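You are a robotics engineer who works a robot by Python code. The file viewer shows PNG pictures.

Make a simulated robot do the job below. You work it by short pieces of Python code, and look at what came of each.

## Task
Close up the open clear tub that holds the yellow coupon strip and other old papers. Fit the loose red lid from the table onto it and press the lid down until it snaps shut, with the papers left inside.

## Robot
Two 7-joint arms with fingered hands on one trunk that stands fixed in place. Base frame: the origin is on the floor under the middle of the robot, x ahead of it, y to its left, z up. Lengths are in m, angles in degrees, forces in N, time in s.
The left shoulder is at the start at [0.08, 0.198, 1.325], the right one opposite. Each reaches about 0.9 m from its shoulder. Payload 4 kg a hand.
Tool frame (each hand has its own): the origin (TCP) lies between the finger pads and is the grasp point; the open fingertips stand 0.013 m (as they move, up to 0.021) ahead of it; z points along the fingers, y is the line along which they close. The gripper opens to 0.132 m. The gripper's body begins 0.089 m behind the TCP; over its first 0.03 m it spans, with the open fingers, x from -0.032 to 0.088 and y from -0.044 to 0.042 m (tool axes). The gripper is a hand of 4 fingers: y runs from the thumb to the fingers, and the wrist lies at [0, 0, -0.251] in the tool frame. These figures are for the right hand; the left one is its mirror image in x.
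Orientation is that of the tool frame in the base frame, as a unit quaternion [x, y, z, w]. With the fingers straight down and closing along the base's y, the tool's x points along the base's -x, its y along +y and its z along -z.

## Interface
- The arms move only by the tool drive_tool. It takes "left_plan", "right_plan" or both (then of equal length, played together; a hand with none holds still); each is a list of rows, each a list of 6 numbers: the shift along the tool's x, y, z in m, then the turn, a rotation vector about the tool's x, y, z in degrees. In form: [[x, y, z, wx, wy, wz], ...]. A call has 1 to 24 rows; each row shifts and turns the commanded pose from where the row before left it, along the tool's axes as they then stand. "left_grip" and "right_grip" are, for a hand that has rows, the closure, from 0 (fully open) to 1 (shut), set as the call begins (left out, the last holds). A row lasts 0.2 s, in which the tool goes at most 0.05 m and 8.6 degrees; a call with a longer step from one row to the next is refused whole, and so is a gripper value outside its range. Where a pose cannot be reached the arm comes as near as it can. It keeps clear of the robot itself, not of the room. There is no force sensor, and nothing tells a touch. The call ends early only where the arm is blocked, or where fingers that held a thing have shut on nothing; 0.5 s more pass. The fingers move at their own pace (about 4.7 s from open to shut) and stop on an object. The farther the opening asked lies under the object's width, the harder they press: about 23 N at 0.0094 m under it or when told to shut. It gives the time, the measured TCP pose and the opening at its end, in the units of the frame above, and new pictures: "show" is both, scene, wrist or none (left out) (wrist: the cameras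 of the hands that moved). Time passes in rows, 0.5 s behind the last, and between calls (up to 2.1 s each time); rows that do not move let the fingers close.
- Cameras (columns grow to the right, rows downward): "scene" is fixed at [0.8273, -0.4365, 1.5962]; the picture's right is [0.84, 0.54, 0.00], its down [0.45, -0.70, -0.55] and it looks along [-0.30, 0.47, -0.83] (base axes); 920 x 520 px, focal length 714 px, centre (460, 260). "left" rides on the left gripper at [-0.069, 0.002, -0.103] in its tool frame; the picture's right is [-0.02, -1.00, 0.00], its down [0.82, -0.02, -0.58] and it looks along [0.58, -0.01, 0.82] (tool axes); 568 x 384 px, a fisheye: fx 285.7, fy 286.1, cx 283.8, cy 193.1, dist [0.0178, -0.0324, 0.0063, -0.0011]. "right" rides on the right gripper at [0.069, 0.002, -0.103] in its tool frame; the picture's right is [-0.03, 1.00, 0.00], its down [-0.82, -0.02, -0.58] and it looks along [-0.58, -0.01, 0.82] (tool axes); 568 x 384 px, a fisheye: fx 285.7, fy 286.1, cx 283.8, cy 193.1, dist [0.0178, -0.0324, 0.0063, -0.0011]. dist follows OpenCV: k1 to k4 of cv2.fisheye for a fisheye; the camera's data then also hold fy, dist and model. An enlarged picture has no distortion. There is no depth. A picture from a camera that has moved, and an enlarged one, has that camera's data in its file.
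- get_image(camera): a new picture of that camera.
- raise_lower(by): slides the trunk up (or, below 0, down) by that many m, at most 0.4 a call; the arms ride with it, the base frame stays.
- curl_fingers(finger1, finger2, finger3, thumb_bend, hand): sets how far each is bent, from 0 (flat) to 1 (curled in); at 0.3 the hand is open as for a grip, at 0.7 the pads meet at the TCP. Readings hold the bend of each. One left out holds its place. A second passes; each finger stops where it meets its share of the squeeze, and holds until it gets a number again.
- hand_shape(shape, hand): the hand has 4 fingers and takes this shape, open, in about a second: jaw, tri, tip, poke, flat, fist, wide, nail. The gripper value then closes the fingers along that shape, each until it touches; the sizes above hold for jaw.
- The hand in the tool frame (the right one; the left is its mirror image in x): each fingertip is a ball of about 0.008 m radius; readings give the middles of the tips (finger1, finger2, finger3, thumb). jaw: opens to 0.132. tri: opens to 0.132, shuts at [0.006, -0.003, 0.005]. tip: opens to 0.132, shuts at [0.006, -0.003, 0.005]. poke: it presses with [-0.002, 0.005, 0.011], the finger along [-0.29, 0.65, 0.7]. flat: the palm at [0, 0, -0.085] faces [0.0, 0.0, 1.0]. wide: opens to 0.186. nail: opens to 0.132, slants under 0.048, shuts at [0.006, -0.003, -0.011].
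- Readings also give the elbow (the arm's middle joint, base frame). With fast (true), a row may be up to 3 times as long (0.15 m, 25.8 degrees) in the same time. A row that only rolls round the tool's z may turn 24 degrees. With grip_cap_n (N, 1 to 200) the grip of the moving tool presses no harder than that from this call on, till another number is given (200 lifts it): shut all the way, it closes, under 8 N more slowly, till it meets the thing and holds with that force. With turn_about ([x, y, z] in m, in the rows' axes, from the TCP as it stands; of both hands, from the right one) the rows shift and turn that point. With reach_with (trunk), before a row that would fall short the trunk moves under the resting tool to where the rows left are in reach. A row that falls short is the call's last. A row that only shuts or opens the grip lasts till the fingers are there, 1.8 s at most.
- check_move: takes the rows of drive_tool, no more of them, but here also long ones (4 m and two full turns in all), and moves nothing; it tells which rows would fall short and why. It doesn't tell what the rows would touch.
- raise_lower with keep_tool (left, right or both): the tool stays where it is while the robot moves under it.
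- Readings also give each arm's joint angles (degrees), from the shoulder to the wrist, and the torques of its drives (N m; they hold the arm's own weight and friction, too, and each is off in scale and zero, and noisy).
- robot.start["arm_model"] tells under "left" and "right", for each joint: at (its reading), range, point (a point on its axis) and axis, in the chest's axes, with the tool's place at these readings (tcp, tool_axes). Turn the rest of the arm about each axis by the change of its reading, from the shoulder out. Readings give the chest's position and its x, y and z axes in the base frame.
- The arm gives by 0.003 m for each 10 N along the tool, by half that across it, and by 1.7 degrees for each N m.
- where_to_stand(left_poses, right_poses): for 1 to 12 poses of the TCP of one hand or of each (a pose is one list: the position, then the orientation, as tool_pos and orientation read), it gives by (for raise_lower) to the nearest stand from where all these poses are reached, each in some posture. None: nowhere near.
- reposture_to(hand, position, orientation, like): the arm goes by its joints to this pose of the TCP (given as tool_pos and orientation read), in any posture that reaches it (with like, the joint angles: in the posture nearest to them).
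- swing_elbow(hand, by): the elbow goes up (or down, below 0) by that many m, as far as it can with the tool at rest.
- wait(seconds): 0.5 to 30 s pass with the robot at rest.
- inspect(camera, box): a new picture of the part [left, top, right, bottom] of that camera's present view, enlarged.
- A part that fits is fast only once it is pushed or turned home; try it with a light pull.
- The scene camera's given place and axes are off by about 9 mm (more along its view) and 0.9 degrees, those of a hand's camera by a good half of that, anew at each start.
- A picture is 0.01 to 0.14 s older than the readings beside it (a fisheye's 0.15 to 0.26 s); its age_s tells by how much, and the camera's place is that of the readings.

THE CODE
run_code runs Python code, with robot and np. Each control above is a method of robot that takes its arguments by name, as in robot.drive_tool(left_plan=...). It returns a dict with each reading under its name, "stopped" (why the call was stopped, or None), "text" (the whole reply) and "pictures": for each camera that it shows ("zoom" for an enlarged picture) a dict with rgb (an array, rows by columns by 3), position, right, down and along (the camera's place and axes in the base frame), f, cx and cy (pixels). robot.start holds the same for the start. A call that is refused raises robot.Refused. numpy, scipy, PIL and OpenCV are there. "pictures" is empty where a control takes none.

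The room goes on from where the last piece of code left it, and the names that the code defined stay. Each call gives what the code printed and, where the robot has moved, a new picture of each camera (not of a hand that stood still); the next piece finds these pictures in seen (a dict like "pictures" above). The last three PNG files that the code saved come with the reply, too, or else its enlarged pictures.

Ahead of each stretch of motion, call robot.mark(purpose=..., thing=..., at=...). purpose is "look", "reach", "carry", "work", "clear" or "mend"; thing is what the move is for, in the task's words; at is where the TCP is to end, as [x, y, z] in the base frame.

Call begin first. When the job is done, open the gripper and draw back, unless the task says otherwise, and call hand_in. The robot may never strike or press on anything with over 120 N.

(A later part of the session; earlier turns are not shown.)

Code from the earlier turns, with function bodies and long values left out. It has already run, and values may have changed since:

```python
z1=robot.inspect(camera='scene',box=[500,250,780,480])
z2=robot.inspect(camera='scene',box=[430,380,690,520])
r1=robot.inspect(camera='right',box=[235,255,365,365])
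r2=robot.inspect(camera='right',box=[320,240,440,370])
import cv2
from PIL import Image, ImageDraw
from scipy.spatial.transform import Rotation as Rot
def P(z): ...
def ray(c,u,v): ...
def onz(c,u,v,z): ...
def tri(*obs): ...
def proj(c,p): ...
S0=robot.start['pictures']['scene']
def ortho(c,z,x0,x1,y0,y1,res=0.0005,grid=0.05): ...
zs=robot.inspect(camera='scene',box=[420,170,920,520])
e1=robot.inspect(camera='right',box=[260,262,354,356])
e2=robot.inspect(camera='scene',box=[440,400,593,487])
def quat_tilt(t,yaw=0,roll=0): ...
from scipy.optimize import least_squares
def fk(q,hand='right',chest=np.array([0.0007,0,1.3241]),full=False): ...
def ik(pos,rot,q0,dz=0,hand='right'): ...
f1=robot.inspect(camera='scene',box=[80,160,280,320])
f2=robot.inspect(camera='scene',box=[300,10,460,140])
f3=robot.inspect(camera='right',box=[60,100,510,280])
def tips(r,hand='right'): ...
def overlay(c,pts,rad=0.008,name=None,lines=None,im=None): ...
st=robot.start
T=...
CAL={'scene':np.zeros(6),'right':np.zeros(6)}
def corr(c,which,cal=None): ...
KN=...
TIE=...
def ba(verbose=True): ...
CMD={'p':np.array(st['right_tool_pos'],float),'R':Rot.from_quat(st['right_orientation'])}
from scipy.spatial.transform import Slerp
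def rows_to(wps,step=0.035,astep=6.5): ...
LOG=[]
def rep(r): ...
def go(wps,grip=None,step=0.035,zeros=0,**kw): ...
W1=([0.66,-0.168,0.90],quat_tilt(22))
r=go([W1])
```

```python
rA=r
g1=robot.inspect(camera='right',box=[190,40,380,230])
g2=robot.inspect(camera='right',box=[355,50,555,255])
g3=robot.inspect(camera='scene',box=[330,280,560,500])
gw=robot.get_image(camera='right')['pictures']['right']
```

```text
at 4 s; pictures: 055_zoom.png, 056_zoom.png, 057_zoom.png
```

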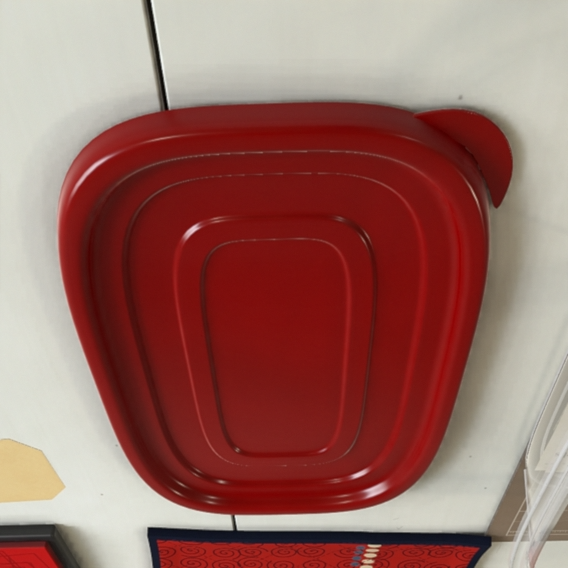

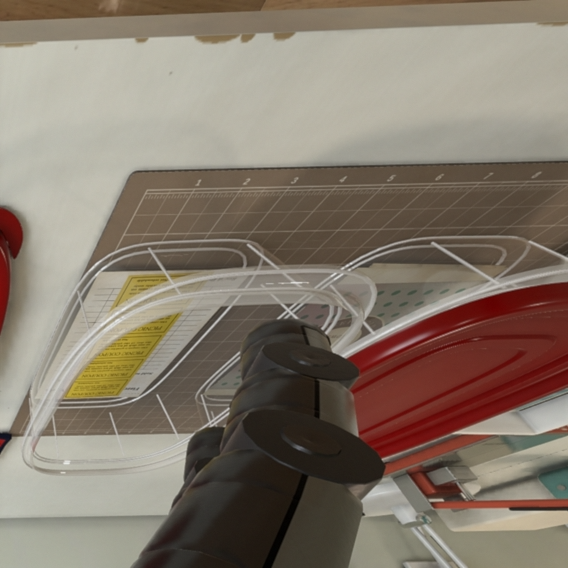

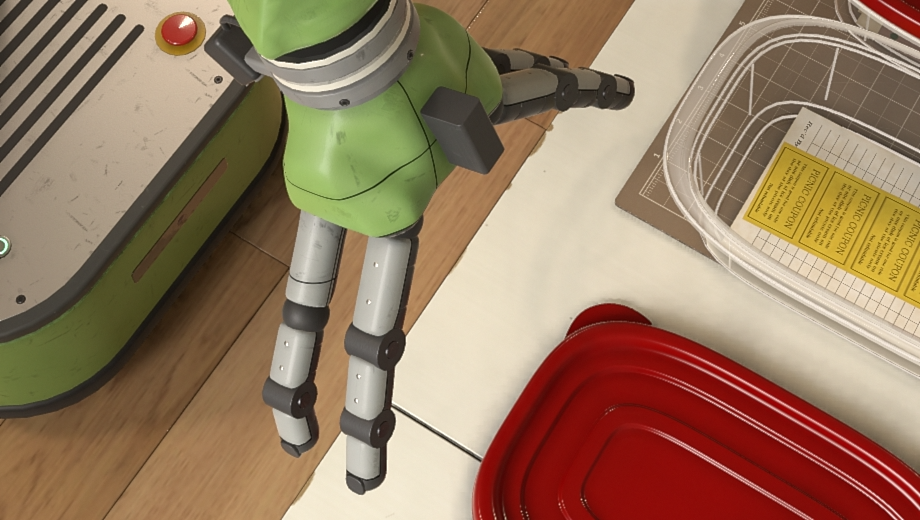

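```python
TA=tips(rA)
KN+= [(g3,'scene',298,438,TA[3],.001),(g3,'scene',366,474,TA[2],.001),(g3,'scene',618,93,TA[1],.001)]
TIE['speck']=[(e2,'scene',313,88),(g1,'right',461,97)]
TIE['tabtip'].append((g1,'right',497,207))
TIE['mat'].append((g2,'right',133,172))
TIE['cloth'].append((g1,'right',491,536))
TIE['cloth2']=[(g1,'right',147,528),(r1,'right',140,394)]
TIE['c1']=[(z1,'scene',291,274),(r2,'right',220,180),(g2,'right',129,276)]
TIE['one']=[(z1,'scene',208,217),(r2,'right',260,113),(g2,'right',199,183)]
TIE['seam2']=[(g1,'right',167,109),(e1,'right',156,90)]
ba()
ortho(corr(g1,'right'),0.765,0.66,0.95,-0.28,-0.06,0.0004,0.02).save('a.png')
ims=[ortho(corr(c,w),0.82,0.66,0.95,-0.08,0.12,0.0005,0.02) for c,w in ((z1,'scene'),(g2,'right'),(r2,'right'))]
Image.fromarray(np.hstack([np.array(i) for i in ims])).save('b.png')
```

```text
scene [ 0.0086 -0.006   0.0119] [0.9463 0.3191 0.4439] right [ 0.0013 -0.0021 -0.0016] [-0.555   0.0975  0.1568]
known res [0.1 0.3 0.6 0.5 0.7 0.9 1.4 0.5 0.4 0.6 0.2 1.5 0.5 0.8]
seam [ 0.6158 -0.1992  0.7598] [0.7 0.7]
mat [ 0.6683 -0.0435  0.763 ] [0.5 0.6 0.4]
c1 [ 0.7321 -0.0173  0.7688] [1.6 1.7 0.2]
c2 [0.7294 0.034  0.7707] [0.3 0.3]
c3 [ 0.8821 -0.0122  0.7699] [0.2 0.2]
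c4 [0.8818 0.0398 0.7702] [0.2 0.2]
tabtip [ 0.7191 -0.0936  0.7654] [0.3 0.5 0.4]
cloth [ 0.9619 -0.043   0.7664] [0.1 0.5 0.5]
speck [ 0.6816 -0.1119  0.7621] [0. 0.]
cloth2 [ 0.9472 -0.2508  0.7633] [0.6 0.6]
one [ 0.6744 -0.0061  0.7643] [0.4 0.4 0.3]
seam2 [ 0.6819 -0.1987  0.7634] [0.2 0.2]
at 4 s; pictures: a.png, b.png
```

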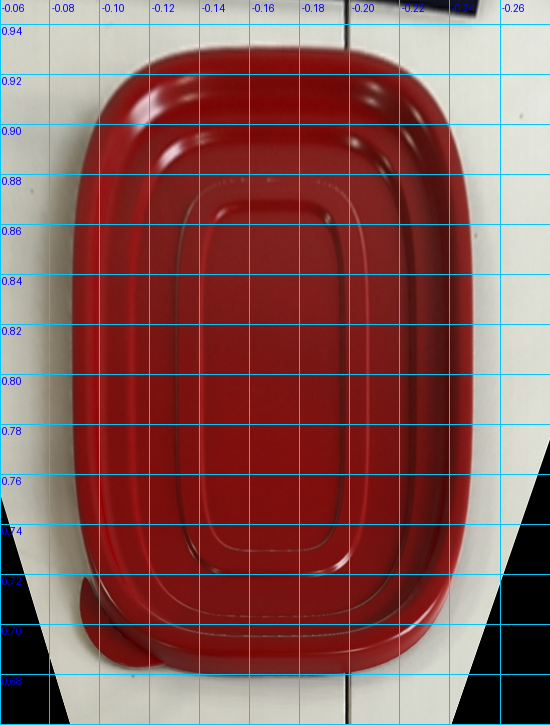

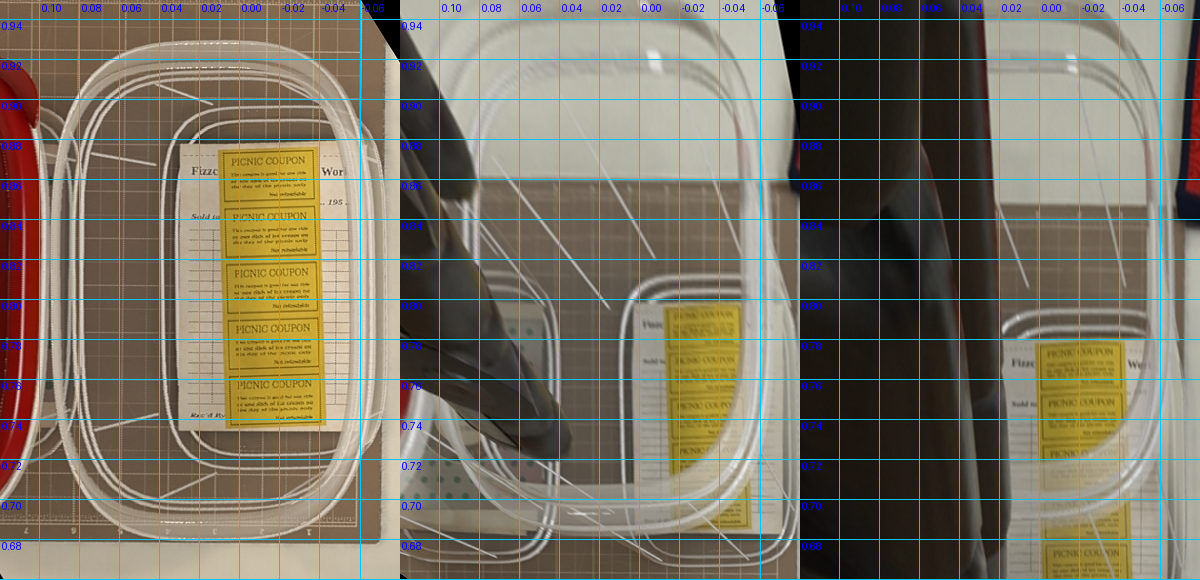

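```python
for t in (32,34,36):
  for p in ([0.821,0.016,0.85],[0.821,0.016,0.885],[0.815,-0.169,0.779]):
    q,e,er=ik(np.array(p),quat_tilt(t),np.array([-18,66,17,22,144,85,84.]),-0.25);print(t,p,q.round(0),round(e,1))
TILT=34;RG=quat_tilt(TILT)
robot.mark(purpose='reach',thing='loose red lid',at=[0.8145,-0.169,0.805])
r=robot.raise_lower(by=-0.25,keep_tool='right');rep(r)
CMD['p']=np.array(W1[0])
wp=[([0.77,-0.169,0.85],quat_tilt(31)),([0.8145,-0.169,0.805],RG,0.025)]
ck=robot.check_move(right_plan=rows_to(wp)[0])['text'];print(ck)
if 'every row is in reach' in ck and np.linalg.norm(np.array(r['right_tool_pos'])-CMD['p'])<0.006:
    r=go(wp,grip=0.075)
```

```text
32 [0.821, 0.016, 0.85] [-19.  81.  -0.  17. 146.  80.  88.] 0.0
32 [0.821, 0.016, 0.885] [-19.  84.  -1.  17. 145.  84.  86.] 0.0
32 [0.815, -0.169, 0.779] [ -3.  49.  25.  31. 154.  86.  68.] 0.0
34 [0.821, 0.016, 0.85] [-20.  72.  10.  19. 145.  82.  87.] 0.0
34 [0.821, 0.016, 0.885] [-20.  75.  10.  18. 144.  85.  85.] 0.0
34 [0.815, -0.169, 0.779] [ -3.  46.  26.  34. 154.  85.  68.] 0.0
36 [0.821, 0.016, 0.85] [-20.  67.  15.  22. 144.  82.  87.] 0.0
36 [0.821, 0.016, 0.885] [-20.  70.  16.  21. 143.  86.  85.] 0.0
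36 [0.815, -0.169, 0.779] [ -3.  43.  27.  37. 154.  84.  69.] 0.0
t 8.1 stopped None pos [ 0.6599 -0.1686  0.9008] err mm [-0.1 -0.6  0.8] ang [ 0.11 -0.01  0.02] w 0.1856
 q [-3.3, 13.7, 47.1, 59.9, 136.7, 122.1, 50.8] tau [0.95, 14.74, 18.86, 5.52, -0.05, -0.36, 0.16] chest [0.003, 0.0002, 1.2233] bend [0.02, 0.02, 0.02, 0.0]
 tips tool [[0.0178, 0.1021, -0.012], [-0.0171, 0.1024, -0.0123], [-0.0185, -0.1019, -0.0118], [0.0179, -0.1002, -0.0135]]
 tips base [[0.6389, -0.0665, 0.9055], [0.6711, -0.0662, 0.9188], [0.6727, -0.2705, 0.9185], [0.6383, -0.2688, 0.9064]]
every row is in reach
right fingertips at the last pose, as now bent (base frame): [[0.793, -0.068, 0.807], [0.822, -0.068, 0.827], [0.822, -0.272, 0.827], [0.792, -0.271, 0.808]]
t 10.6 stopped None pos [ 0.8141 -0.1714  0.8055] err mm [-0.4 -2.4  0.5] ang [ 0.   -0.19  0.  ] w 0.172
 q [-2.5, 48.5, 8.2, 33.6, 160.4, 65.8, 75.0] tau [1.3, 20.14, 19.31, 5.88, -0.07, -0.59, 0.12] chest [0.0043, -0.0004, 1.2234] bend [0.11, 0.11, 0.11, 0.0]
 tips tool [[0.0188, 0.0939, -0.0085], [-0.0177, 0.0941, -0.0073], [-0.0174, -0.0944, -0.0084], [0.0184, -0.0946, -0.0082]]
 tips base [[0.7938, -0.0775, 0.802], [0.8246, -0.0773, 0.8215], [0.8238, -0.2658, 0.8222], [0.7943, -0.266, 0.8019]]
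at 11 s; pictures: scene, right, left
```

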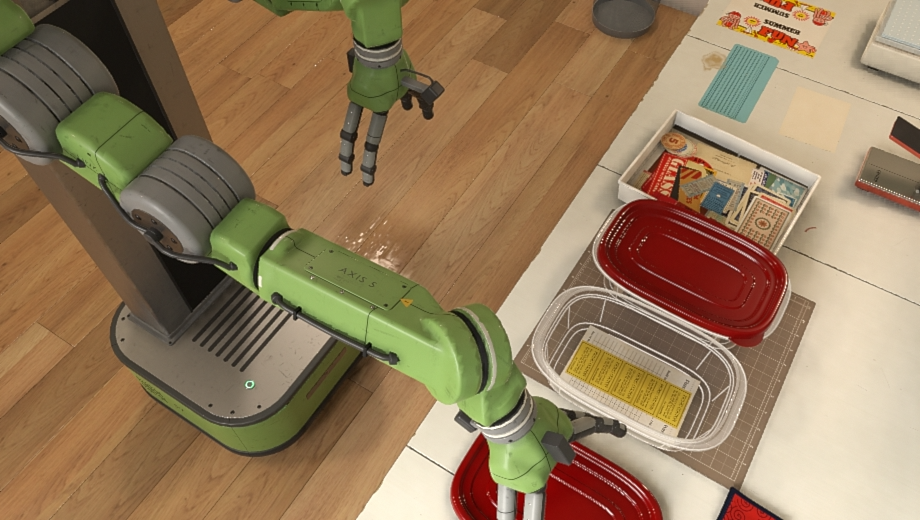

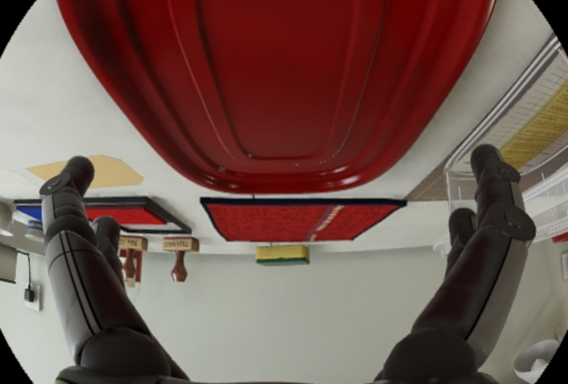

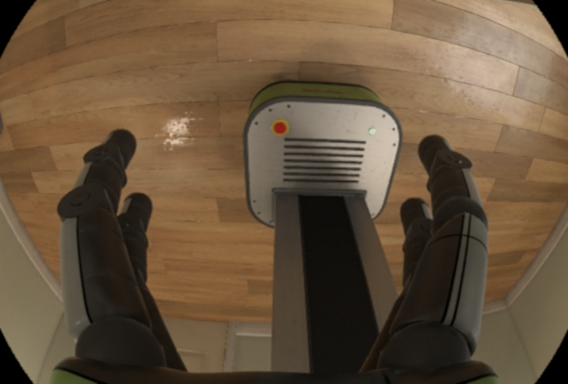

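```python
rB=r
print(LOG[-2]['text'][:600])
for dz in (-0.10,-0.15,-0.2,-0.25):
  for p in ([0.824,0.016,0.845],[0.824,0.016,0.885]):
    q,e,er=ik(np.array(p),RG,np.array([-18,66,17,22,144,85,84.]),dz);print(dz,p,q.round(0),round(e,1))
h1=robot.inspect(camera='right',box=[180,110,420,290])
h2=robot.inspect(camera='scene',box=[520,380,673,467])
hw=robot.get_image(camera='right')['pictures']['right']
h3=robot.inspect(camera='right',box=[30,0,540,300])
```

```text
time_s: 8.1
left_tool_pos: [0.3658, 0.1305, 0.8565]
left_orientation: [0.0, 1.0, 0.001, 0.0]
left_gripper_width: 0.132
left_shape: jaw
left_bend: [0.3, 0.3, 0.3, 0.3]
left_fingertips: [[-0.0186, 0.0741, 0.0054], [0.0178, 0.0744, 0.0051], [0.0175, -0.0738, 0.0057], [-0.0177, -0.0743, 0.0045]]
left_joint angles: [-13.3, -49.8, 87.5, 78.7, 111.2, 158.1, -145.6]
left_joint torques: [1.2, 3.43, 9.58, 8.32, -0.1, 0.0, 0.23]
left_elbow: [0.082, 0.1971, 1.0053]
right_tool_pos: [0.6599, -0.1686, 0.9008]
right_orientation: [0.0, 0.982, 0.001, 0.191]
right_gripper_width: 0.1856
right_shape: wide
right_be
-0.1 [0.824, 0.016, 0.845] [-19.  75. -12.  19. 151.  57. 100.] 12.0
-0.1 [0.824, 0.016, 0.885] [-19.  78. -12.  19. 150.  62.  98.] 4.9
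-0.15 [0.824, 0.016, 0.845] [-19.  79. -12.  19. 150.  63.  97.] 3.4
-0.15 [0.824, 0.016, 0.885] [-19.  76.  -3.  19. 148.  70.  93.] 0.0
-0.2 [0.824, 0.016, 0.845] [-19.  75.  -0.  19. 148.  72.  92.] 0.0
-0.2 [0.824, 0.016, 0.885] [-19.  74.   6.  19. 146.  79.  89.] 0.0
-0.25 [0.824, 0.016, 0.845] [-19.  75.   6.  19. 146.  80.  88.] 0.0
-0.25 [0.824, 0.016, 0.885] [-19.  78.   7.  18. 144.  84.  86.] 0.0
at 11 s; pictures: 063_zoom.png, 064_zoom.png, 066_zoom.png
```

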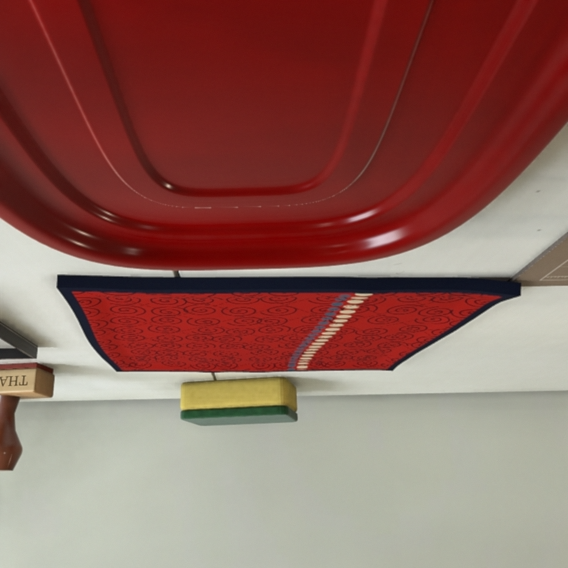

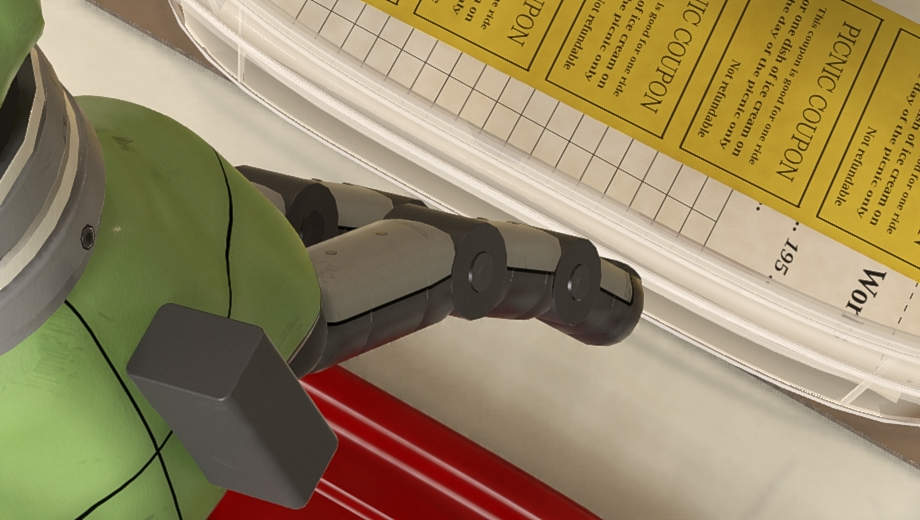

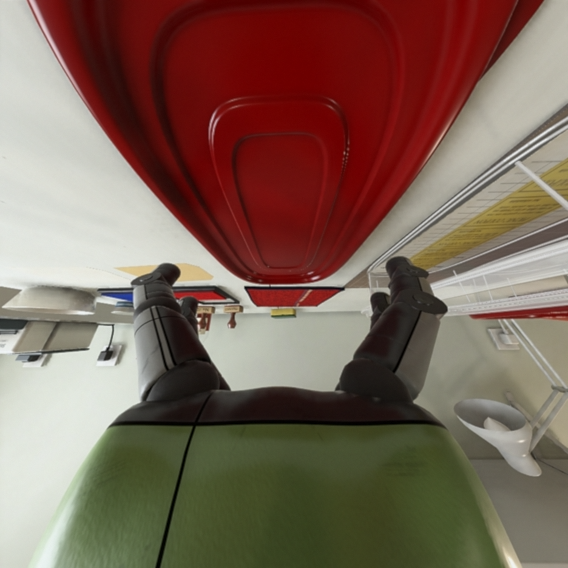

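```python
print(LOG[-2]['text'][600:])
TB=tips(rB)
KN+=[(h2,'scene',606,309,TB[1],.001)]
TIE['cloth'].append((h1,'right',521,282))
TIE['cloth2'].append((h1,'right',57,275))
TIE['speck2']=[(z2,'scene',786,344),(h1,'right',537,191)]
ba()
zs2=robot.inspect(camera='scene',box=[420,170,920,520])
def shift(a,b,box):
    l,t,r_,bt=box
    A=cv2.cvtColor(P(a)['rgb'][t:bt,l:r_],cv2.COLOR_RGB2GRAY).astype(np.float32);B=cv2.cvtColor(P(b)['rgb'][t:bt,l:r_],cv2.COLOR_RGB2GRAY).astype(np.float32)
    return cv2.phaseCorrelate(A,B,cv2.createHanningWindow(A.shape[::-1],cv2.CV_32F))
print(proj(corr(zs,'scene'),[[0.85,0.015,0.77]]))
u,v=proj(corr(zs,'scene'),[[0.85,0.015,0.77]])[0].astype(int)
print(shift(zs,zs2,(u-30,v-30,u+30,v+30)))
ims=[ortho(corr(c,'right'),0.772,0.66,0.95,-0.27,-0.07,0.0005,0.02) for c in (h3,g1)]
Image.fromarray(np.hstack([np.array(i) for i in ims])).save('a.png')
overlay(corr(h3,'right'),TB,name='b.png')
```

```text
nd: [0.02, 0.02, 0.02, 0.0]
right_fingertips: [[0.0178, 0.1021, -0.012], [-0.0171, 0.1024, -0.0123], [-0.0185, -0.1019, -0.0118], [0.0179, -0.1002, -0.0135]]
right_joint angles: [-3.3, 13.7, 47.1, 59.9, 136.7, 122.1, 50.8]
right_joint torques: [0.95, 14.74, 18.86, 5.52, -0.05, -0.36, 0.16]
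right_elbow: [0.2833, -0.1855, 1.0107]
right hand out of reach, approached as far as the arm can: row 1
trunk travel left (down, up): [-0.634, 0.206]
chest position: [0.003, 0.0002, 1.2233]
chest axes: [[1.0, 0.0, -0.002], [0.0, 1.0, 0.0], [0.002, 0.0, 1.0]]
scene [ 0.0092 -0.005   0.0117] [0.9819 0.2667 0.5588] right [ 0.0017 -0.0017 -0.0023] [-0.3286 -0.0056  0.0984]
known res [0.2 0.  0.5 0.5 0.4 0.8 1.6 0.6 0.1 0.7 0.2 1.9 0.5 0.6 1.1]
seam [ 0.6152 -0.1995  0.7586] [0.7 0.7]
mat [ 0.6678 -0.0432  0.7614] [0.3 0.9 0.7]
c1 [ 0.7318 -0.0171  0.7671] [1.3 2.  0.8]
c2 [0.7292 0.0343 0.7685] [0.3 0.3]
c3 [ 0.8821 -0.0121  0.7672] [0.1 0.1]
c4 [0.8819 0.0401 0.7674] [0.1 0.1]
tabtip [ 0.7188 -0.0936  0.7638] [0.5 0.2 0.3]
cloth [ 0.9626 -0.0433  0.7633] [0.7 0.7 1.6 1.6]
speck [ 0.6812 -0.1119  0.7608] [0.3 0.3]
cloth2 [ 0.9465 -0.2518  0.761 ] [1.7 0.8 1.6]
one [ 0.674  -0.0057  0.7627] [0.6 0.  0.6]
seam2 [ 0.682  -0.1991  0.7614] [0.2 0.2]
speck2 [ 0.8757 -0.0735  0.7602] [1. 1.]
[[538.0763 337.3581]]
((0.40554379392663975, -0.27808354312866257), 0.7967778812514411)
at 11 s; pictures: a.png, b.png
```

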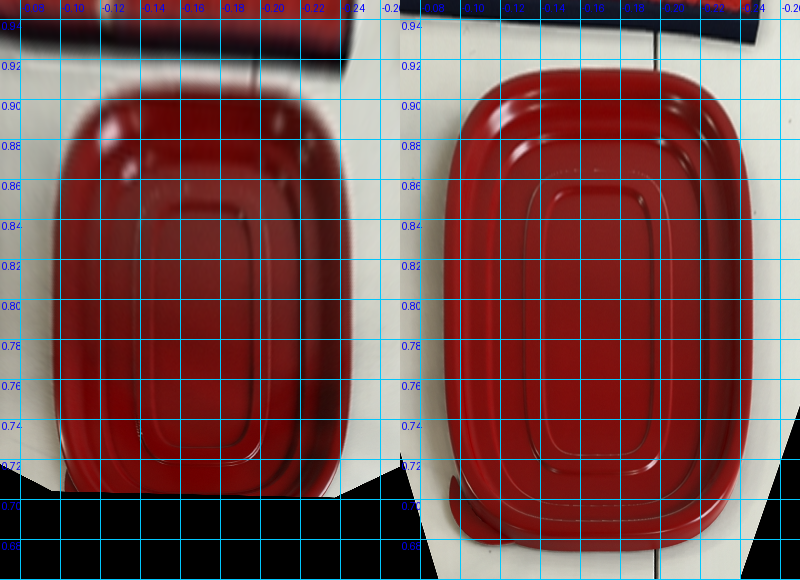

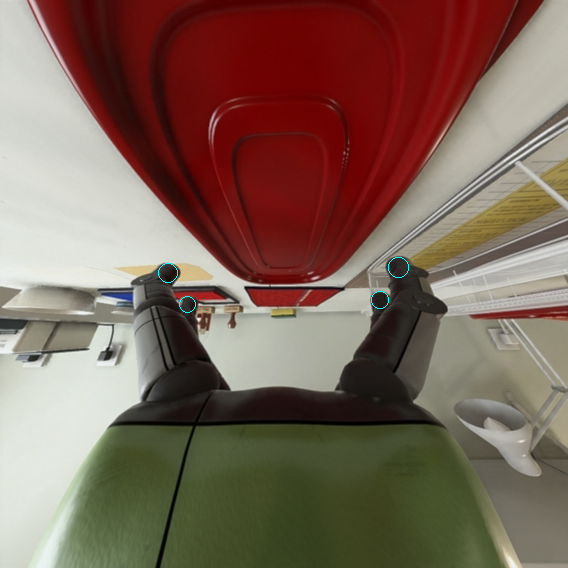

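```python
G=[0.816,-0.170,0.776]
robot.mark(purpose='reach',thing='loose red lid',at=G)
r=robot.raise_lower(by=-0.12,keep_tool='right');rep(r);print([l for l in r['text'].split('\n') if 'reach' in l])
CMD['p']=np.array(r['right_tool_pos'])
r=go([(G,RG,0.012)])
i1=robot.inspect(camera='right',box=[30,0,540,300])
i2=robot.inspect(camera='right',box=[430,90,550,210])
i3=robot.inspect(camera='right',box=[20,100,140,220])
```

```text
t 13.7 stopped None pos [ 0.8138 -0.1715  0.8066] err mm [-0.7 -2.5  1.6] ang [ 0.   -0.19  0.  ] w 0.172
 q [-2.5, 47.0, 16.8, 44.0, 153.0, 87.5, 66.9] tau [0.9, 21.1, 19.67, 5.99, -0.09, -0.55, 0.13] chest [0.0026, -0.0004, 1.1136] bend [0.11, 0.11, 0.11, 0.0]
 tips tool [[0.0188, 0.0939, -0.0085], [-0.0177, 0.0941, -0.0073], [-0.0174, -0.0944, -0.0084], [0.0184, -0.0946, -0.0082]]
 tips base [[0.7935, -0.0776, 0.8031], [0.8243, -0.0774, 0.8226], [0.8235, -0.2659, 0.8233], [0.794, -0.2661, 0.803]]
[]
t 14.7 stopped None pos [ 0.8162 -0.17    0.7761] err mm [0.2 0.  0.1] ang [ 0.11 -0.08  0.03] w 0.172
 q [-2.6, 48.1, 13.0, 43.5, 154.4, 83.5, 68.6] tau [1.13, 19.95, 20.1, 6.1, -0.08, -0.52, 0.09] chest [0.0025, -0.0002, 1.1067] bend [0.11, 0.11, 0.11, 0.0]
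 tips tool [[0.0188, 0.0939, -0.0085], [-0.0177, 0.0941, -0.0073], [-0.0174, -0.0944, -0.0084], [0.0184, -0.0946, -0.0082]]
 tips base [[0.7958, -0.0761, 0.7728], [0.8267, -0.0759, 0.7922], [0.826, -0.2644, 0.7926], [0.7964, -0.2646, 0.7724]]
at 15 s; pictures: scene, right, left, 070_zoom.png, 071_zoom.png, 072_zoom.png
```

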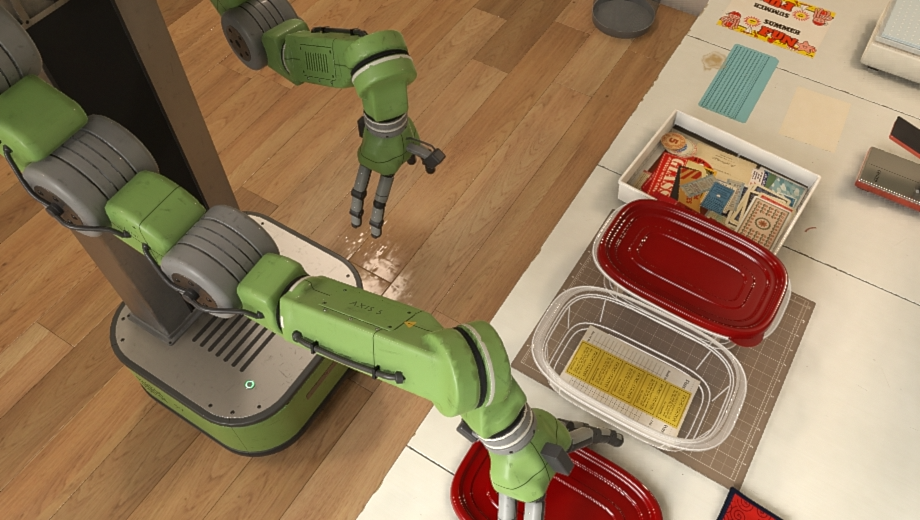

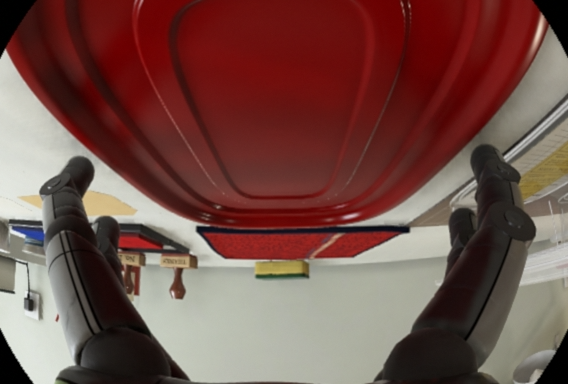

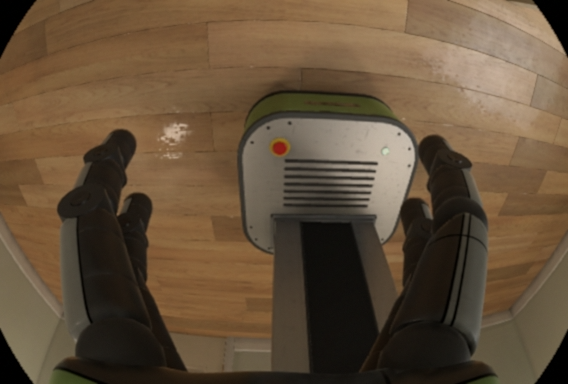

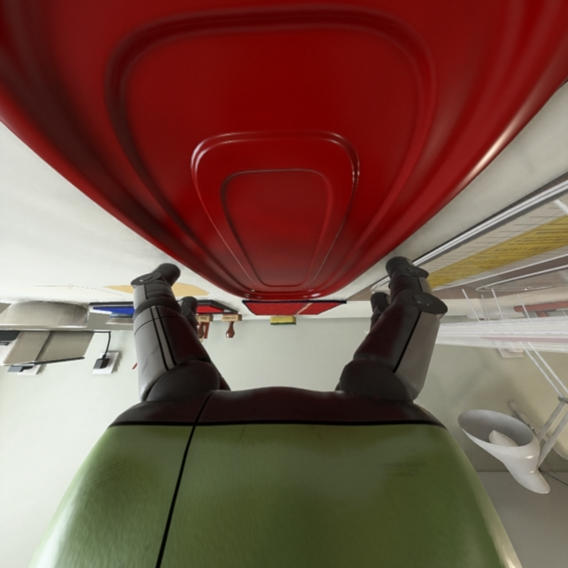

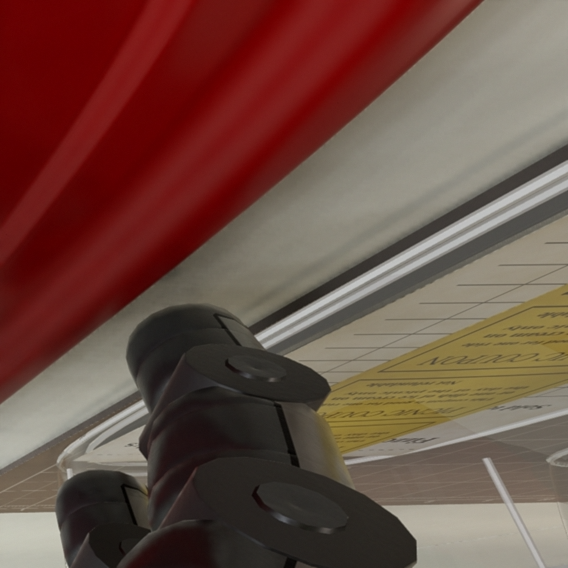

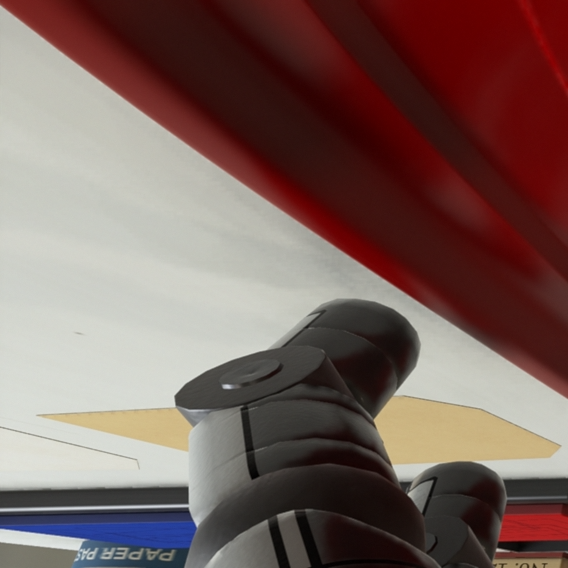

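```python
rC=r
iw=robot.get_image(camera='right')['pictures']['right']
def redmask(c):
    a=P(c)['rgb'].astype(float);R,Gc,B=a[...,0],a[...,1],a[...,2]
    return ((R>1.55*Gc)&(R>1.55*B)&(R>35)).astype(np.uint8)
def edgepts(c,seed,step=6,bright=110):
    a=P(c)['rgb'];m=redmask(c);m=cv2.morphologyEx(m,cv2.MORPH_OPEN,np.ones((3,3),np.uint8))
    n,lab=cv2.connectedComponents(m);l=lab[seed[1],seed[0]]
    cs,_=cv2.findContours((lab==l).astype(np.uint8),cv2.RETR_EXTERNAL,cv2.CHAIN_APPROX_NONE)
    ct=max(cs,key=len)[:,0,:].astype(float);H,W=m.shape;out=[]
    for i in range(0,len(ct),step):
        t=ct[(i+4)%len(ct)]-ct[i-4];t/=np.linalg.norm(t)+1e-9;nn=np.array([-t[1],t[0]]);p=ct[i]
        q=p+nn*4
        if not(5<p[0]<W-6 and 5<p[1]<H-6):continue
        if a[int(round(q[1])),int(round(q[0])),1]<bright*0.6:continue
        s=np.arange(-3,4.01,0.25);pp=(p[None]+s[:,None]*nn).astype(np.float32)
        g=cv2.remap(a[...,1].astype(np.float32),pp[:,0:1],pp[:,1:2],cv2.INTER_LINEAR)[:,0]
        k=np.argmax(g>(g[0]+g[-1])/2);out.append(p+nn*s[k])
    return np.array(out)
def sd2(x,y,a,b,n,m):
    ax,ay=np.abs(x)/a+1e-9,np.abs(y)/b+1e-9
    k=(n+m)/2;S=ax**n+ay**m;F=S**(1/k)
    g=F/S/k*np.hypot(n*ax**(n-1)/a,m*ay**(m-1)/b)
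    return (F-1)/g
def raysd(O,D,pose,sh):
    a,b,n,m,h,rr=sh;R=Rot.from_rotvec(pose[3:6]).inv()
    O=R.apply(O-pose[:3]);D=R.apply(D)
    ph=np.linspace(0,np.pi/2,16)
    zz=np.r_[0,h-rr+rr*np.sin(ph)];ins=np.r_[0,rr-rr*np.cos(ph)]
    t=(zz[None]-O[:,2:3])/D[:,2:3]
    return (sd2(O[:,0:1]+t*D[:,0:1],O[:,1:2]+t*D[:,1:2],a,b,n,m)+ins[None]).min(1)
def rays(c,w,pts):
    cc=corr(c,w);L=[ray(cc,u,v) for u,v in pts];return np.array([l[0] for l in L]),np.array([l[1] for l in L])
views=[(g1,'right',(280,330)),(e1,'right',(240,270)),(z2,'scene',(400,420)),(hw,'right',(280,60)),(iw,'right',(280,60))]
OD=[]
for c,w,s in views:
    O,D=rays(c,w,edgepts(c,s));p=O+D*((0.765-O[:,2])/D[:,2])[:,None]
    k=~((p[:,0]<0.735)&(p[:,1]>-0.135))&(np.abs(sd2(p[:,0]-.8,p[:,1]+.169,.118,.078,4,4))<0.02)
    OD.append((O[k],D[k]));print(k.sum())
O=np.concatenate([o for o,d in OD]);D=np.concatenate([d for o,d in OD])
def f(x): return np.r_[raysd(O,D,np.r_[x[:3],0,0,x[3]],x[4:])*1000,(x[9]-.005)/.001,(x[2]-.7605)/.0005]
s=least_squares(f,[.8,-.169,.761,0,.118,.078,4,4,.012,.005],x_scale=[.001]*3+[.01,.001,.001,.1,.1,.001,.001],loss='soft_l1')
print(s.x,np.degrees(s.x[3]));SH=s.x[4:];LID0=s.x[:4]
for o,d in OD:
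    e=raysd(o,d,np.r_[s.x[:3],0,0,s.x[3]],SH)*1000;print(e.mean().round(2),e.std().round(2))
```

```text
188
179
135
90
73
[ 0.8006 -0.1696  0.7608  0.0007  0.1195  0.0784  3.435   3.3615  0.008   0.    ] 0.039196426145396236
0.48 0.84
-0.22 0.7
-0.31 1.19
-1.23 1.64
0.09 0.91
at 15 s; pictures: none, as the robot has not moved
```

```python
def outline(pose,sh,z=0,ins=0):
    a,b,n,m=sh[:4];t=np.linspace(0,2*np.pi,361)
    p=np.stack([(a-ins)*np.sign(np.cos(t))*np.abs(np.cos(t))**(2/n),(b-ins)*np.sign(np.sin(t))*np.abs(np.sin(t))**(2/m),np.full(t.size,z)],1)
    return Rot.from_rotvec(pose[3:6]).apply(p)+pose[:3]
ims=[]
pose=np.r_[LID0[:3],0,0,LID0[3]]
for c,w,sd in views:
    im=overlay(corr(c,w),None,lines=[outline(pose,SH),outline(pose,SH,SH[4])]);d=ImageDraw.Draw(im)
    for u,v in edgepts(c,sd): d.ellipse([u-1,v-1,u+1,v+1],fill=(0,0,255))
    ims.append(np.array(im))
Image.fromarray(np.hstack(ims[:2])).save('a.png');Image.fromarray(ims[2]).save('b.png');Image.fromarray(np.hstack(ims[3:])).save('c.png')
```

```text
at 15 s; pictures: a.png, b.png, c.png
```

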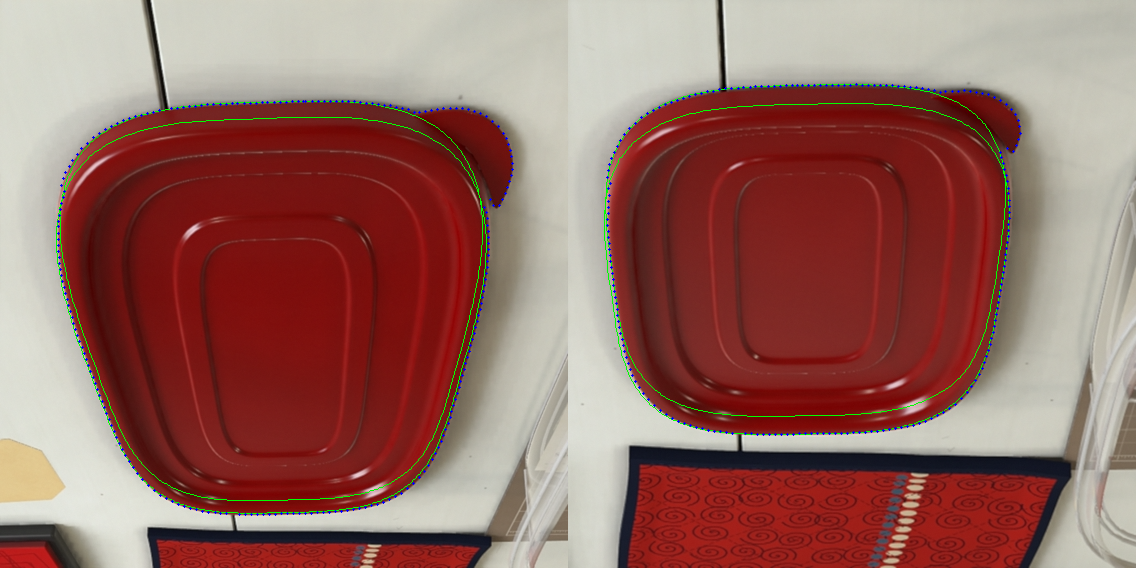

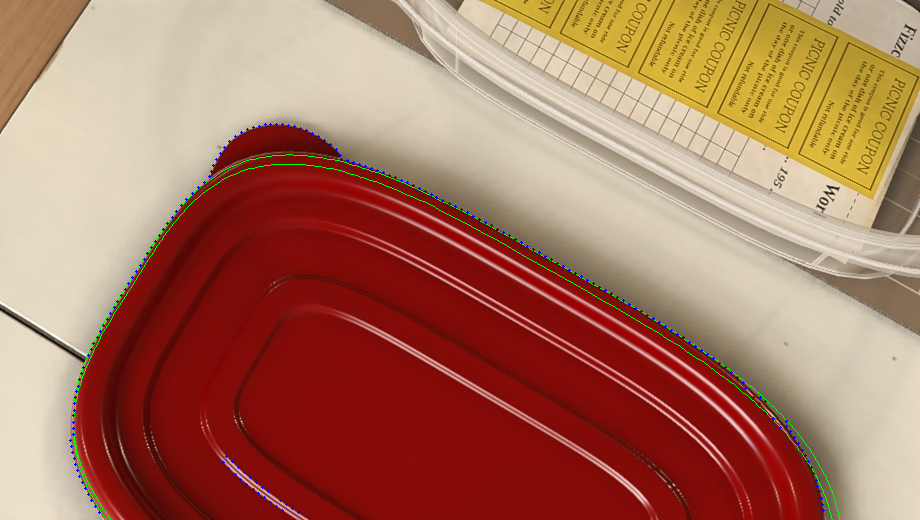

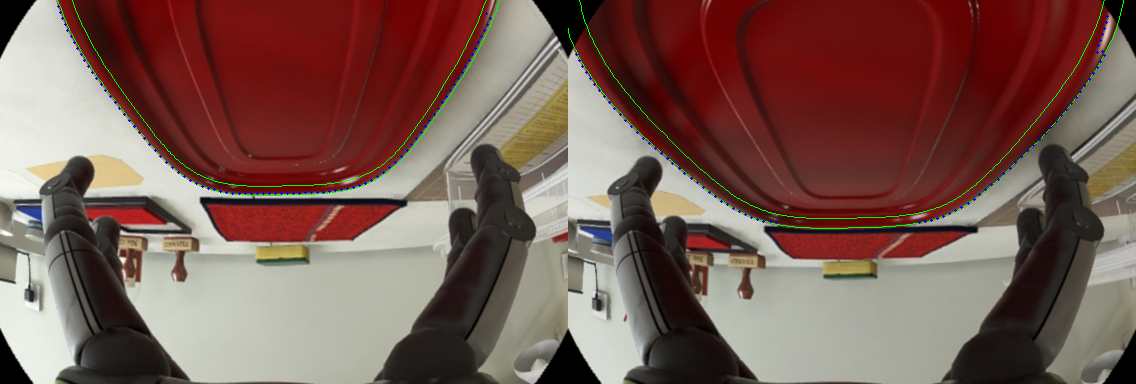

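```python
def key(c): return tuple(np.round(P(c)['position'],2))
POFF={}
_corr0=corr
def corr(c,which,cal=None,poff=None):
    k=key(c);c=_corr0(c,which,cal);e=(POFF if poff is None else poff).get(k)
    if which=='right' and e is not None:
        c['position']=c['position']+e[:3];R=Rot.from_rotvec(e[3:])
        for a in ('right','down','along'): c[a]=R.apply(c[a])
    return c
def nrm(c,pts):
    c=P(c);pts=np.array(pts,float)
    if c.get('model')=='fisheye':
        K=np.array([[c['f'],0,c['cx']],[0,c['fy'],c['cy']],[0,0,1]]);xy=cv2.fisheye.undistortPoints(pts[None],K,np.array(c['dist']))[0]
    else: xy=(pts-[c['cx'],c['cy']])/c['f']
    return np.c_[xy,np.ones(len(xy))]
def rays(c,w,pts,cal=None,poff=None):
    cc=corr(c,w,cal,poff);D=nrm(c,pts)@np.stack([cc['right'],cc['down'],cc['along']]);D/=np.linalg.norm(D,axis=1)[:,None]
    return np.tile(cc['position'],(len(D),1)),D
EP=[]
for c,w,sd in views:
    pts=edgepts(c,sd,8);O,D=rays(c,w,pts);p=O+D*((0.765-O[:,2])/D[:,2])[:,None]
    k=~((p[:,0]<0.74)&(p[:,1]>-0.135))&(np.abs(raysd(O,D,pose,SH))<0.007)
    EP.append((c,w,pts[k]))
KN+=[(i2,'right',186,362,tips(rC)[0],.001),(i3,'right',362,354,tips(rC)[3],.001)]
keys=[key(c) for c in (e1,g1,hw,iw)]
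def f(x):
    cal={'scene':x[:6],'right':x[6:12]};po={k:x[22+6*i:28+6*i] for i,k in enumerate(keys)};l=x[12:22]
    r=[x[:3]/np.array([.006,.006,.009]),x[3:6]/np.radians(.7),x[6:9]/.003,x[9:12]/np.radians(.4),[(l[9]-.004)/.0007]]
    for e in po.values(): r+=[e[:3]/.0005,e[3:]/np.radians(.15)]
    for c,w,u,v,p,s_ in KN:
        o,d=ray(corr(c,w,cal,{}),u,v);r.append(np.cross(d,p-o)/s_)
    for k,ob in TIE.items():
        Ob=[(corr(c,w,cal,po),u,v) for c,w,u,v in ob];p,_=tri(*Ob)
        for c,u,v in Ob:
            o,d=ray(c,u,v);r.append(np.cross(d,p-o)/.0007)
        if k in('speck','speck2','seam2'): r.append([(p[2]-l[2])/.0005])
    for c,w,pts in EP:
        O,D=rays(c,w,pts,cal,po);r.append(raysd(O,D,np.r_[l[:3],0,0,l[3]],l[4:])/.0007*np.abs(D[:,2])**.5)
    return np.concatenate(r)
x0=np.r_[CAL['scene'],CAL['right'],LID0,SH[:4],.011,.004,np.zeros(24)]
sc=np.full(len(x0),.001);sc[18:20]=.1
s=least_squares(f,x0,x_scale=sc,loss='soft_l1',f_scale=1.5,max_nfev=25);x=s.x
print(s.cost,x[:3],np.degrees(x[3:6]),x[6:9],np.degrees(x[9:12]));print(x[12:22]);print(x[22:].reshape(-1,6)*[1000,1000,1000,57.3,57.3,57.3])
CAL['scene'],CAL['right']=x[:6],x[6:12];POFF.update({k:x[22+6*i:28+6*i] for i,k in enumerate(keys)});LID0=x[12:16];SH=x[16:22]
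for k,ob in TIE.items():
    p,e=tri(*[(corr(c,w),u,v) for c,w,u,v in ob]);print(k,p,(np.array(e)*1000).round(1))
for c,w,pts in EP:
    e=raysd(*rays(c,w,pts),np.r_[LID0[:3],0,0,LID0[3]],SH)*1000;print(e.mean().round(2),e.std().round(2))
```

```text
53.84721357861833 [ 0.0139 -0.0034  0.0133] [ 1.0578 -0.0811  0.7441] [ 0.0019 -0.0016 -0.0015] [-0.0738  0.0003  0.0892]
[ 0.7958 -0.1695  0.7594  0.0017  0.1158  0.0777  3.5544  3.4869  0.0119  0.0043]
[[-0.2617 -0.0652  0.301   0.0213 -0.04   -0.0958]
 [ 0.5211 -0.3108 -0.4035 -0.1046  0.3237 -0.009 ]
 [-0.1738  0.9324  0.187  -0.0091 -0.0226  0.1283]
 [ 0.1558  0.092   0.0871  0.056  -0.219   0.0585]]
seam [ 0.6139 -0.1997  0.7574] [0.7 0.7]
mat [ 0.6666 -0.0439  0.7601] [0.4 0.8 0.5]
c1 [ 0.7305 -0.0179  0.7654] [1.6 1.8 0.3]
c2 [0.7279 0.0334 0.7672] [0.3 0.3]
c3 [ 0.8806 -0.013   0.7652] [0. 0.]
c4 [0.8803 0.039  0.7655] [0.1 0.1]
tabtip [ 0.7175 -0.0941  0.7622] [0.3 0.3 0.2]
cloth [ 0.9602 -0.0439  0.7612] [0.3 0.6 0.5 0.9]
speck [ 0.6799 -0.1125  0.7596] [0.1 0.1]
cloth2 [ 0.9465 -0.2517  0.7581] [0.4 0.7 0.9]
one [ 0.6728 -0.0065  0.7614] [0.4 0.2 0.3]
seam2 [ 0.6811 -0.1995  0.7596] [0.1 0.1]
speck2 [ 0.8738 -0.074   0.7602] [0.1 0.1]
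0.01 0.22
-0.03 0.26
0.01 0.32
-0.06 0.37
-0.01 0.51
at 15 s; pictures: none, as the robot has not moved
```

```python
G=[0.813,-0.1696,0.775]
robot.mark(purpose='reach',thing='loose red lid',at=G)
r=go([(G,RG)],grip=0.215,zeros=2);rD=r
j2=robot.inspect(camera='right',box=[410,90,530,210])
j3=robot.inspect(camera='right',box=[40,100,160,220])
j4=robot.inspect(camera='scene',box=[520,400,673,487])
```

```text
t 15.8 stopped None pos [ 0.8144 -0.169   0.7771] err mm [1.4 0.6 2.1] ang [ 0.   -0.08  0.  ] w 0.1385
 q [-2.7, 47.1, 13.6, 44.5, 154.1, 84.2, 68.4] tau [1.18, 18.06, 16.87, 4.71, -0.17, -0.24, 0.16] chest [0.0024, -0.0007, 1.1062] bend [0.21, 0.43, 0.43, 0.17]
 tips tool [[0.0188, 0.0837, -0.0007], [-0.0175, 0.0523, 0.0088], [-0.0183, -0.0517, 0.0095], [0.0177, -0.084, -0.0013]]
 tips base [[0.7984, -0.0853, 0.7671], [0.8338, -0.1167, 0.7796], [0.8349, -0.2207, 0.7795], [0.799, -0.253, 0.7683]]
at 16 s; pictures: scene, right, 076_zoom.png, 077_zoom.png, 078_zoom.png
```

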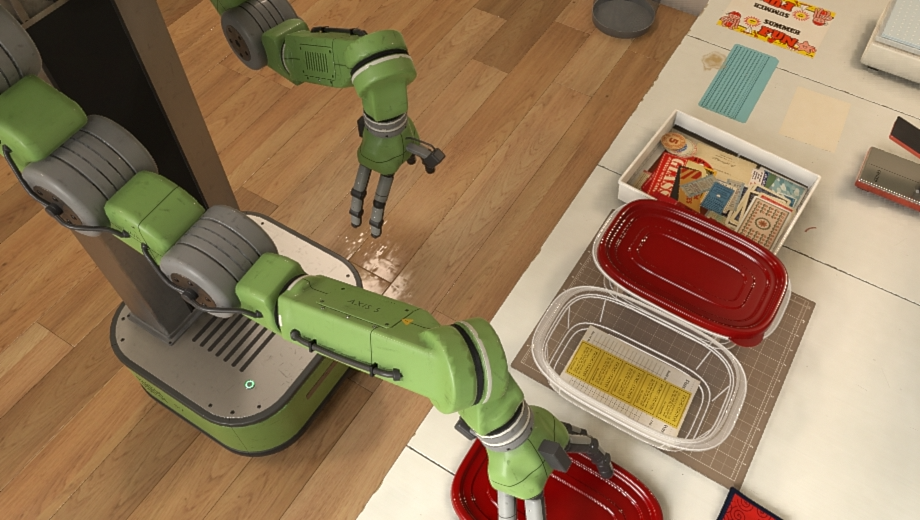

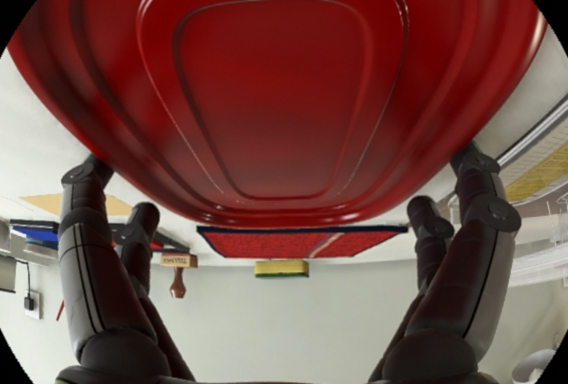

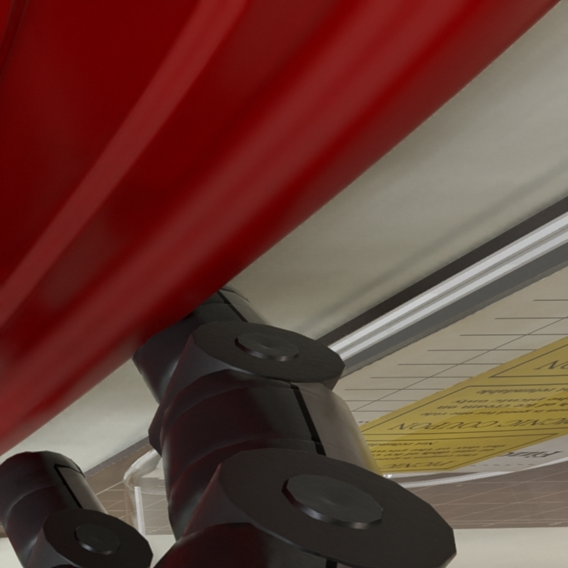

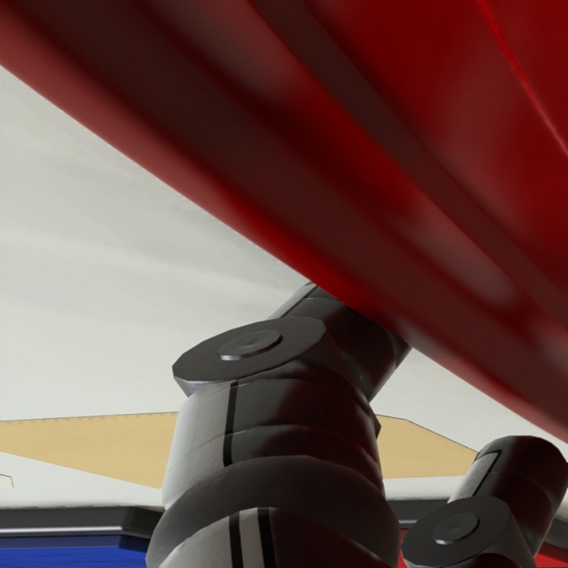

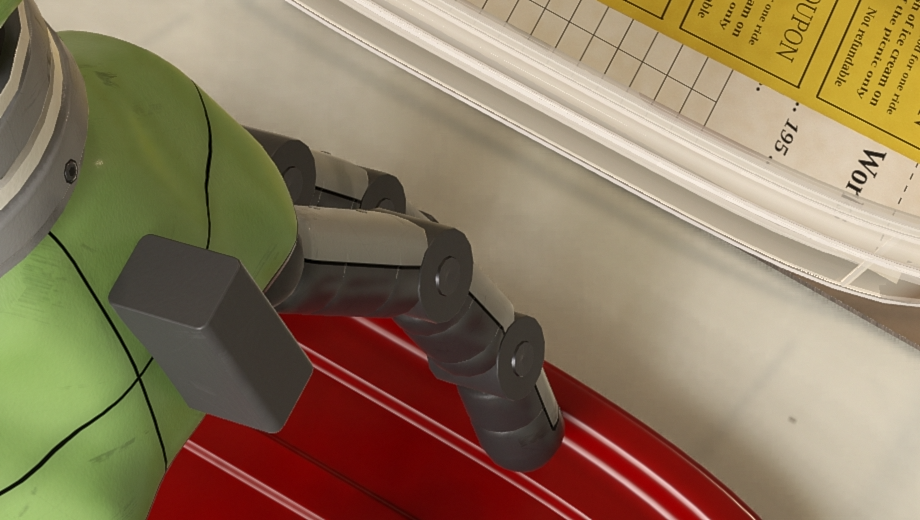

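```python
k=robot.get_image(camera='right');print(k.keys(),k['text'][:200])
jw=k['pictures']['right']
overlay(corr(jw,'right'),tips(rD),name='a.png',lines=[outline(np.r_[LID0[:3],0,0,LID0[3]],SH,SH[4],.003)])
j5=robot.inspect(camera='scene',box=[520,400,673,487])
overlay(corr(j5,'scene'),tips(rD),name='b.png',lines=[outline(np.r_[LID0[:3],0,0,LID0[3]],SH,SH[4]-.003,.0005)])
```

```text
dict_keys(['stopped', 'text', 'taken', 'pictures']) taken
at 16 s; pictures: a.png, b.png
```

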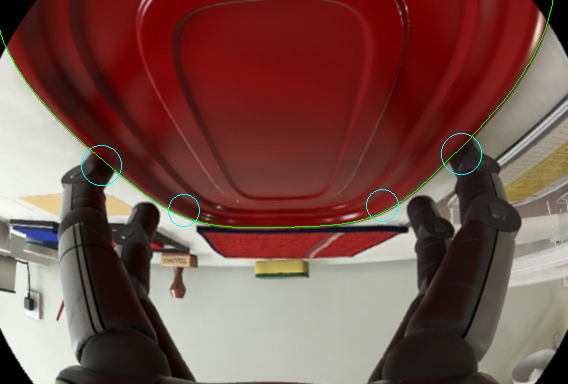

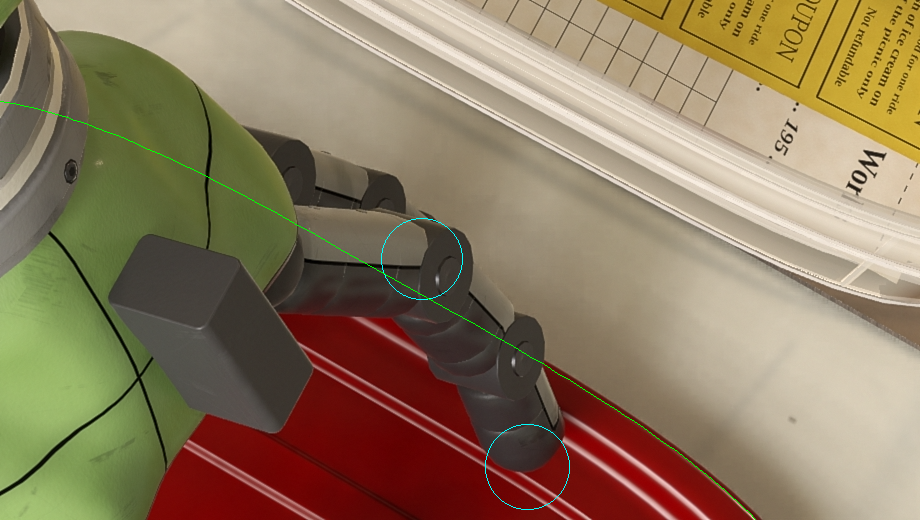

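```python
r=robot.wait(seconds=0.5);rep(r);rD=r
jw=robot.get_image(camera='right')['pictures']['right']
overlay(corr(jw,'right'),tips(rD),name='a.png',lines=[outline(np.r_[LID0[:3],0,0,LID0[3]],SH,SH[4],.003)])
```

```text
t 16.3 stopped None pos [ 0.8137 -0.1689  0.7777] err mm [0.7 0.7 2.7] ang [-0.11 -0.08 -0.03] w 0.1315
 q [-2.7, 47.1, 13.6, 44.4, 154.0, 84.2, 68.5] tau [1.01, 18.04, 17.53, 5.05, -0.06, -0.18, 0.17] chest [0.0027, -0.0008, 1.1062] bend [0.2, 0.28, 0.28, 0.31]
 tips tool [[0.0184, 0.0855, -0.0022], [-0.0183, 0.0762, 0.0032], [-0.0175, -0.0765, 0.0025], [0.0181, -0.0852, -0.0018]]
 tips base [[0.7973, -0.0834, 0.769], [0.8307, -0.0927, 0.7852], [0.8296, -0.2454, 0.7856], [0.7976, -0.2541, 0.7692]]
at 16 s; pictures: scene, right, a.png
```

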